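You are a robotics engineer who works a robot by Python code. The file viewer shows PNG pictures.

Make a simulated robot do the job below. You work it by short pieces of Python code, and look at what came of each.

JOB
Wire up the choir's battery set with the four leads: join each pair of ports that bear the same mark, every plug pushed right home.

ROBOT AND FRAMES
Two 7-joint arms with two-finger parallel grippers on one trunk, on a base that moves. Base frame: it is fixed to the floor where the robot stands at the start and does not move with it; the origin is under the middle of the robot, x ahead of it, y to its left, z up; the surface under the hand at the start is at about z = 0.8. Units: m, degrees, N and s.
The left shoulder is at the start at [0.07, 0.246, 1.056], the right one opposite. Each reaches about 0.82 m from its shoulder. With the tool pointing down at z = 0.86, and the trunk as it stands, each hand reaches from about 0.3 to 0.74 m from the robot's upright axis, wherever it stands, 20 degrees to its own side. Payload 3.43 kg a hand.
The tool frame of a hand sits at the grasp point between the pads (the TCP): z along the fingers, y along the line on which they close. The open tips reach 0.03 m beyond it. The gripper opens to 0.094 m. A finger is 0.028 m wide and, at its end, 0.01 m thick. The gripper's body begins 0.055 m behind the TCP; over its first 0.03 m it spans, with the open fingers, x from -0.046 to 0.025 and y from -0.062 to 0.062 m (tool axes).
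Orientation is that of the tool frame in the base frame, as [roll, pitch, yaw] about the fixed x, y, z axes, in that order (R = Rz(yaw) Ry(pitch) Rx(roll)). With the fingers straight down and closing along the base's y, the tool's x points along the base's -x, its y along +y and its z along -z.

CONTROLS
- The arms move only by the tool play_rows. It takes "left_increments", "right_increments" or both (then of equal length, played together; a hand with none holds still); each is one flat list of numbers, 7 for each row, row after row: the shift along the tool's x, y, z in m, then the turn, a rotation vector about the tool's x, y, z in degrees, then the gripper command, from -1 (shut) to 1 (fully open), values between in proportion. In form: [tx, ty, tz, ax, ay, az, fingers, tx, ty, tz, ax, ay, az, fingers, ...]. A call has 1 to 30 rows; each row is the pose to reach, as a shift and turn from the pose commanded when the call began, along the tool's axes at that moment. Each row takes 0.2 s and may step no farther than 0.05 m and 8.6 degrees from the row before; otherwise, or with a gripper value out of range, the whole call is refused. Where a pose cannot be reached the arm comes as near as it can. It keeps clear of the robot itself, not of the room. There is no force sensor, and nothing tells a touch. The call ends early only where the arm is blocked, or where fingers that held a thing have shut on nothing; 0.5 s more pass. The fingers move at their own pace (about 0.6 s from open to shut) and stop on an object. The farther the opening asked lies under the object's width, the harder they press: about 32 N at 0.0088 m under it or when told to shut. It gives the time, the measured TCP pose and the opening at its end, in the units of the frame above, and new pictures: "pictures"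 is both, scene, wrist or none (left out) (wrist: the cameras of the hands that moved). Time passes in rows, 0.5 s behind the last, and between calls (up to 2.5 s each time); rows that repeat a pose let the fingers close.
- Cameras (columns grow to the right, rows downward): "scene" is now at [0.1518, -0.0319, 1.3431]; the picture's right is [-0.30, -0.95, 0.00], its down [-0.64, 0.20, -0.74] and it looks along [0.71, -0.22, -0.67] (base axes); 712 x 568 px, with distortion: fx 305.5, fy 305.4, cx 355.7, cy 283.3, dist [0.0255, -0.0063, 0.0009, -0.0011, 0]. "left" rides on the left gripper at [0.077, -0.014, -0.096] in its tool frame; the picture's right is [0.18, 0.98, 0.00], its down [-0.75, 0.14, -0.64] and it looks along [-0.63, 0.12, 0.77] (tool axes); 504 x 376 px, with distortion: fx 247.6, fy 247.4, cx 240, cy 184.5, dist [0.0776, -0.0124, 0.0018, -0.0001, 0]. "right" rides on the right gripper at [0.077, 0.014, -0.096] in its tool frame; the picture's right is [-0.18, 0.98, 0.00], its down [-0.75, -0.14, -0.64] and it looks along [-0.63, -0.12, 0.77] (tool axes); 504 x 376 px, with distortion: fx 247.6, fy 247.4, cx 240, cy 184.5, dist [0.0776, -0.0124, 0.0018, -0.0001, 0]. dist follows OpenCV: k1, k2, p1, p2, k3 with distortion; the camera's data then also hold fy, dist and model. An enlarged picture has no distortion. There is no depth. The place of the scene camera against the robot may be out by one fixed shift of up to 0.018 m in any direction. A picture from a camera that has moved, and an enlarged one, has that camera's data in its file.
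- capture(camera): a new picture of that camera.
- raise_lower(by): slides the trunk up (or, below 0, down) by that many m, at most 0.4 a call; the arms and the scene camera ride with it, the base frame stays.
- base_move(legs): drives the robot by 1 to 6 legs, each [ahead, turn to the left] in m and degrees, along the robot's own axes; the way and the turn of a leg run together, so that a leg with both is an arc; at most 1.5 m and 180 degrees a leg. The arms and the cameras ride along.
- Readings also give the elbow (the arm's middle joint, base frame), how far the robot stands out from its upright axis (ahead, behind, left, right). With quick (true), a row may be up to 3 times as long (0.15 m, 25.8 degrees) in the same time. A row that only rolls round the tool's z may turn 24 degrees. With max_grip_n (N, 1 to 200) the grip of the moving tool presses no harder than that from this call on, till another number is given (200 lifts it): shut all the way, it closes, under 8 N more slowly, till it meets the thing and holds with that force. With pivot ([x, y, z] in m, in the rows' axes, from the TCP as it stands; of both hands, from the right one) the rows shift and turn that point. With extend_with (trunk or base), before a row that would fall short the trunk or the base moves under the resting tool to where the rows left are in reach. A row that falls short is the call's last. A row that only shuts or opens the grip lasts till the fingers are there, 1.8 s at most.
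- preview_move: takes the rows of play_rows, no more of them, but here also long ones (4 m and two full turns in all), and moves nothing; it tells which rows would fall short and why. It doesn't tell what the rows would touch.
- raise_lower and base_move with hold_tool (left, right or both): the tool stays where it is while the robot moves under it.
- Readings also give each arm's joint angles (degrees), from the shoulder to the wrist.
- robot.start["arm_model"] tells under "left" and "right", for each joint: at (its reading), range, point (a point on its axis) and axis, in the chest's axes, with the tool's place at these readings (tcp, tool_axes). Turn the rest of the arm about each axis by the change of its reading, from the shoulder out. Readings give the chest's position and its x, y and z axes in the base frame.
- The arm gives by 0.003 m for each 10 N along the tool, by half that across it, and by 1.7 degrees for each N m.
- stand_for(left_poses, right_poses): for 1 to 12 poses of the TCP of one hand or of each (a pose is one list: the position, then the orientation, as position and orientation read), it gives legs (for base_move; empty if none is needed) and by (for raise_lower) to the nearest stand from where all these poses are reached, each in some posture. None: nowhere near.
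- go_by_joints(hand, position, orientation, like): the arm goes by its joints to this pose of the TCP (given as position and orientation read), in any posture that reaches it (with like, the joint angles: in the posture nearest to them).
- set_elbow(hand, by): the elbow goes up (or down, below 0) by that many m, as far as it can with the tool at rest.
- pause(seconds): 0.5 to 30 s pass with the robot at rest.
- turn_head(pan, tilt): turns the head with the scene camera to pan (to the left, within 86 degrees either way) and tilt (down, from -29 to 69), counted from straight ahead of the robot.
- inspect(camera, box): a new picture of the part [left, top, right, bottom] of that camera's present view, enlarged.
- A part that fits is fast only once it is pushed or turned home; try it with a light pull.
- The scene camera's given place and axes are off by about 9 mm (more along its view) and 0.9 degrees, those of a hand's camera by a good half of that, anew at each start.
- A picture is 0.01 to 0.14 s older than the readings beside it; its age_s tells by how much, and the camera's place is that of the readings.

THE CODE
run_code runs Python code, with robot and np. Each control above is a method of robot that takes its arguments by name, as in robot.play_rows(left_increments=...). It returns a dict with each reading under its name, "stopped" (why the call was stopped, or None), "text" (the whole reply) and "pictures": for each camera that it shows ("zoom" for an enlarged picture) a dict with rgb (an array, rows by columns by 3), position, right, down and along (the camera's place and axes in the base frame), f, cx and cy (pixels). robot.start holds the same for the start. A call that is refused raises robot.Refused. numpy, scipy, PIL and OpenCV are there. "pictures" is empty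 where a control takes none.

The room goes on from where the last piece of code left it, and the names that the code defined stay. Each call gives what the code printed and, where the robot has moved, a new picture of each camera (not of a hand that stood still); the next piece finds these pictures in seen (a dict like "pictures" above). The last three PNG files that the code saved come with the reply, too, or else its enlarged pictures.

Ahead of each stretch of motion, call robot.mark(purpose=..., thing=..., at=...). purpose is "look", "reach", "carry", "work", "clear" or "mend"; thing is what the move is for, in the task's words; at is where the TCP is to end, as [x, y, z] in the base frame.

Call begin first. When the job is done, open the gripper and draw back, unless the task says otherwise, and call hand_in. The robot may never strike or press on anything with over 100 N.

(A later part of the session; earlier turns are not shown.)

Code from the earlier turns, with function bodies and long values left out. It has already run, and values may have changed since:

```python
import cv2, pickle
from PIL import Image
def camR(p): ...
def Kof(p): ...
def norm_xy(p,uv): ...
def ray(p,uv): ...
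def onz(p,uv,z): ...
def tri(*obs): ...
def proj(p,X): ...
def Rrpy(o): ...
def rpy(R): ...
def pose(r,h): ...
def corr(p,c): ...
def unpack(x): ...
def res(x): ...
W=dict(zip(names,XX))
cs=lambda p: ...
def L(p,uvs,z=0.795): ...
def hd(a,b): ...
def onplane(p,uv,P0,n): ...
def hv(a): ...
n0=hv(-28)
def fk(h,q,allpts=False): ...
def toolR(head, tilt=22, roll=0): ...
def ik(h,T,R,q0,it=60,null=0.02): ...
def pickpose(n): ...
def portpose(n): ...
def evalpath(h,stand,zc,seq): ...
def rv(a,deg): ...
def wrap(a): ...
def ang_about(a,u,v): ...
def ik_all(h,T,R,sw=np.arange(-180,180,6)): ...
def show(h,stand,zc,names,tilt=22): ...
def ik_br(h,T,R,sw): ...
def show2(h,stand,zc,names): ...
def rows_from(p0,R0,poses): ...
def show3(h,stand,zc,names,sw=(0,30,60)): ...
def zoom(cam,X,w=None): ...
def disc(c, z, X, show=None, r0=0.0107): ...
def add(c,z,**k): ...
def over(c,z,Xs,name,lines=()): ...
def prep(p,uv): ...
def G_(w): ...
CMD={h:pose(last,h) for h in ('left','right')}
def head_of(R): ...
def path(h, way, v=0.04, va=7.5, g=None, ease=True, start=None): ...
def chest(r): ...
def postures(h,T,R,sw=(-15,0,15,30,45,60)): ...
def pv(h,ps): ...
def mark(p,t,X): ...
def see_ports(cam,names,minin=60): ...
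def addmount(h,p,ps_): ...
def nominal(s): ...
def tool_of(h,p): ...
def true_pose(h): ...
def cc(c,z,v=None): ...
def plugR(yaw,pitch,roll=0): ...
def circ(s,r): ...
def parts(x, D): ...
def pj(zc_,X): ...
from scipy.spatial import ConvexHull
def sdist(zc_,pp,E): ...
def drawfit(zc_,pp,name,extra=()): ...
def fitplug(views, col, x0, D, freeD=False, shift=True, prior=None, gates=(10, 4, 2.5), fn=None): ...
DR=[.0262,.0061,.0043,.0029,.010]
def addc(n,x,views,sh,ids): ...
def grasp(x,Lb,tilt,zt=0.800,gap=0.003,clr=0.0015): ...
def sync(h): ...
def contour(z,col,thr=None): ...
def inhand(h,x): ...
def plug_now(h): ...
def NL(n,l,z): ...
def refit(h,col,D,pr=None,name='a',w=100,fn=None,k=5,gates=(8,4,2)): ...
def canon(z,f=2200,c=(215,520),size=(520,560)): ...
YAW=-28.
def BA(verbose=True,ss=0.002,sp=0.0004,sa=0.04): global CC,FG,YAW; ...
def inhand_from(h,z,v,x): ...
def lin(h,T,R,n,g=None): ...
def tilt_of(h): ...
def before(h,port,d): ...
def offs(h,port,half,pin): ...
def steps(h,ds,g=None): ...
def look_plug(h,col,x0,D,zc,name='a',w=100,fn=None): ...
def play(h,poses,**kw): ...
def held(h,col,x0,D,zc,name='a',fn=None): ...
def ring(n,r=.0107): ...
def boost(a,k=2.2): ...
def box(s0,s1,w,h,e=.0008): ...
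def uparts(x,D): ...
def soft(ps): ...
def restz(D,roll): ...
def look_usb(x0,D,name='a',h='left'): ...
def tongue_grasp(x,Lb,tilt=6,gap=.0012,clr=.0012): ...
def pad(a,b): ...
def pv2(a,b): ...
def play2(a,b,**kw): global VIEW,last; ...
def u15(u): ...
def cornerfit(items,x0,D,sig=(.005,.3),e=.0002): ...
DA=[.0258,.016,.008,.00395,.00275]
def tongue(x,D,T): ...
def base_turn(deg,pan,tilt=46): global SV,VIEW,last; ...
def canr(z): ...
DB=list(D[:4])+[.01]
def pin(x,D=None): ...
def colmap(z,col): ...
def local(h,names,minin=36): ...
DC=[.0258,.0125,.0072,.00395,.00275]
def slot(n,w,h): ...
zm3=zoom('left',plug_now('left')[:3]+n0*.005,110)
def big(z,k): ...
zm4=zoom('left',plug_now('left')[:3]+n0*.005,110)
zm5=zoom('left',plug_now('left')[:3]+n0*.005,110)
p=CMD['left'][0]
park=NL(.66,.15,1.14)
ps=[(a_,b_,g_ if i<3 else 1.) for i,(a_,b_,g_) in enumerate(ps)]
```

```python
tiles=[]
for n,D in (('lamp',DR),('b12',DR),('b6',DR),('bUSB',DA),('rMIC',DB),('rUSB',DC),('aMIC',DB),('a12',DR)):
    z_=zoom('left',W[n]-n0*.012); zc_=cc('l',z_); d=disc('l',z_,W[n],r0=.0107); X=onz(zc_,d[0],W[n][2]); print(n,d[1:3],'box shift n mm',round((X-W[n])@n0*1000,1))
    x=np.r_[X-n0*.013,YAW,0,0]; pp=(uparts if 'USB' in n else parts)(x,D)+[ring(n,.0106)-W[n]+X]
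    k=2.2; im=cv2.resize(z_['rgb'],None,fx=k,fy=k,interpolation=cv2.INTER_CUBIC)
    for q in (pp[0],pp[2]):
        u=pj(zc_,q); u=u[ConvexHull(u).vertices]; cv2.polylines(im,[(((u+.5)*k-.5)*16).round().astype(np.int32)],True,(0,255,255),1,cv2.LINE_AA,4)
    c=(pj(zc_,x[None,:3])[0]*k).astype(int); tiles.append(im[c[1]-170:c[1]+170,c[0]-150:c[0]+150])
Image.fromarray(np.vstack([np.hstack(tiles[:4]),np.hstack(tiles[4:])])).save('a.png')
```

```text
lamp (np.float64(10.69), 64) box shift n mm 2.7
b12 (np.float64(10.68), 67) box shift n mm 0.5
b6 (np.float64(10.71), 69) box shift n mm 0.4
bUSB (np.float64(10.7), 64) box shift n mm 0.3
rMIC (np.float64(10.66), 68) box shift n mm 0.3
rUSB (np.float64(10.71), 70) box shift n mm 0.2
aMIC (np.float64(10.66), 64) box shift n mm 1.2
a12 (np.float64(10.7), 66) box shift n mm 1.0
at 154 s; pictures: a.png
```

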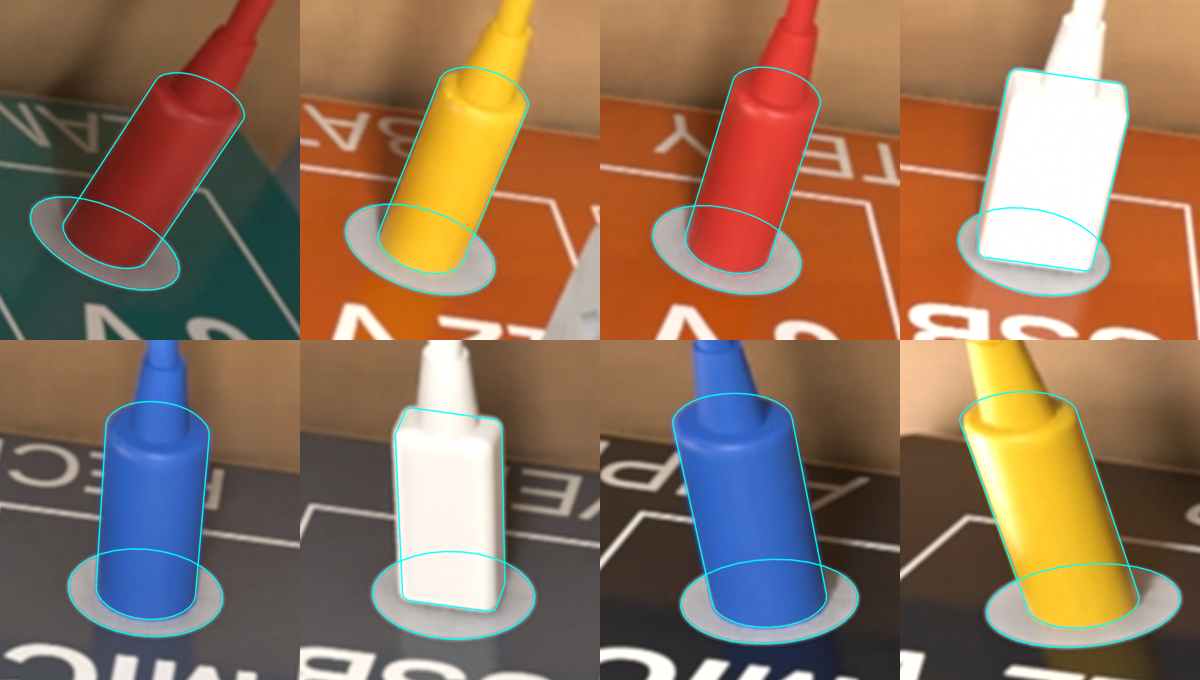

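Request:
hand_in()

```text
Handed in.
```

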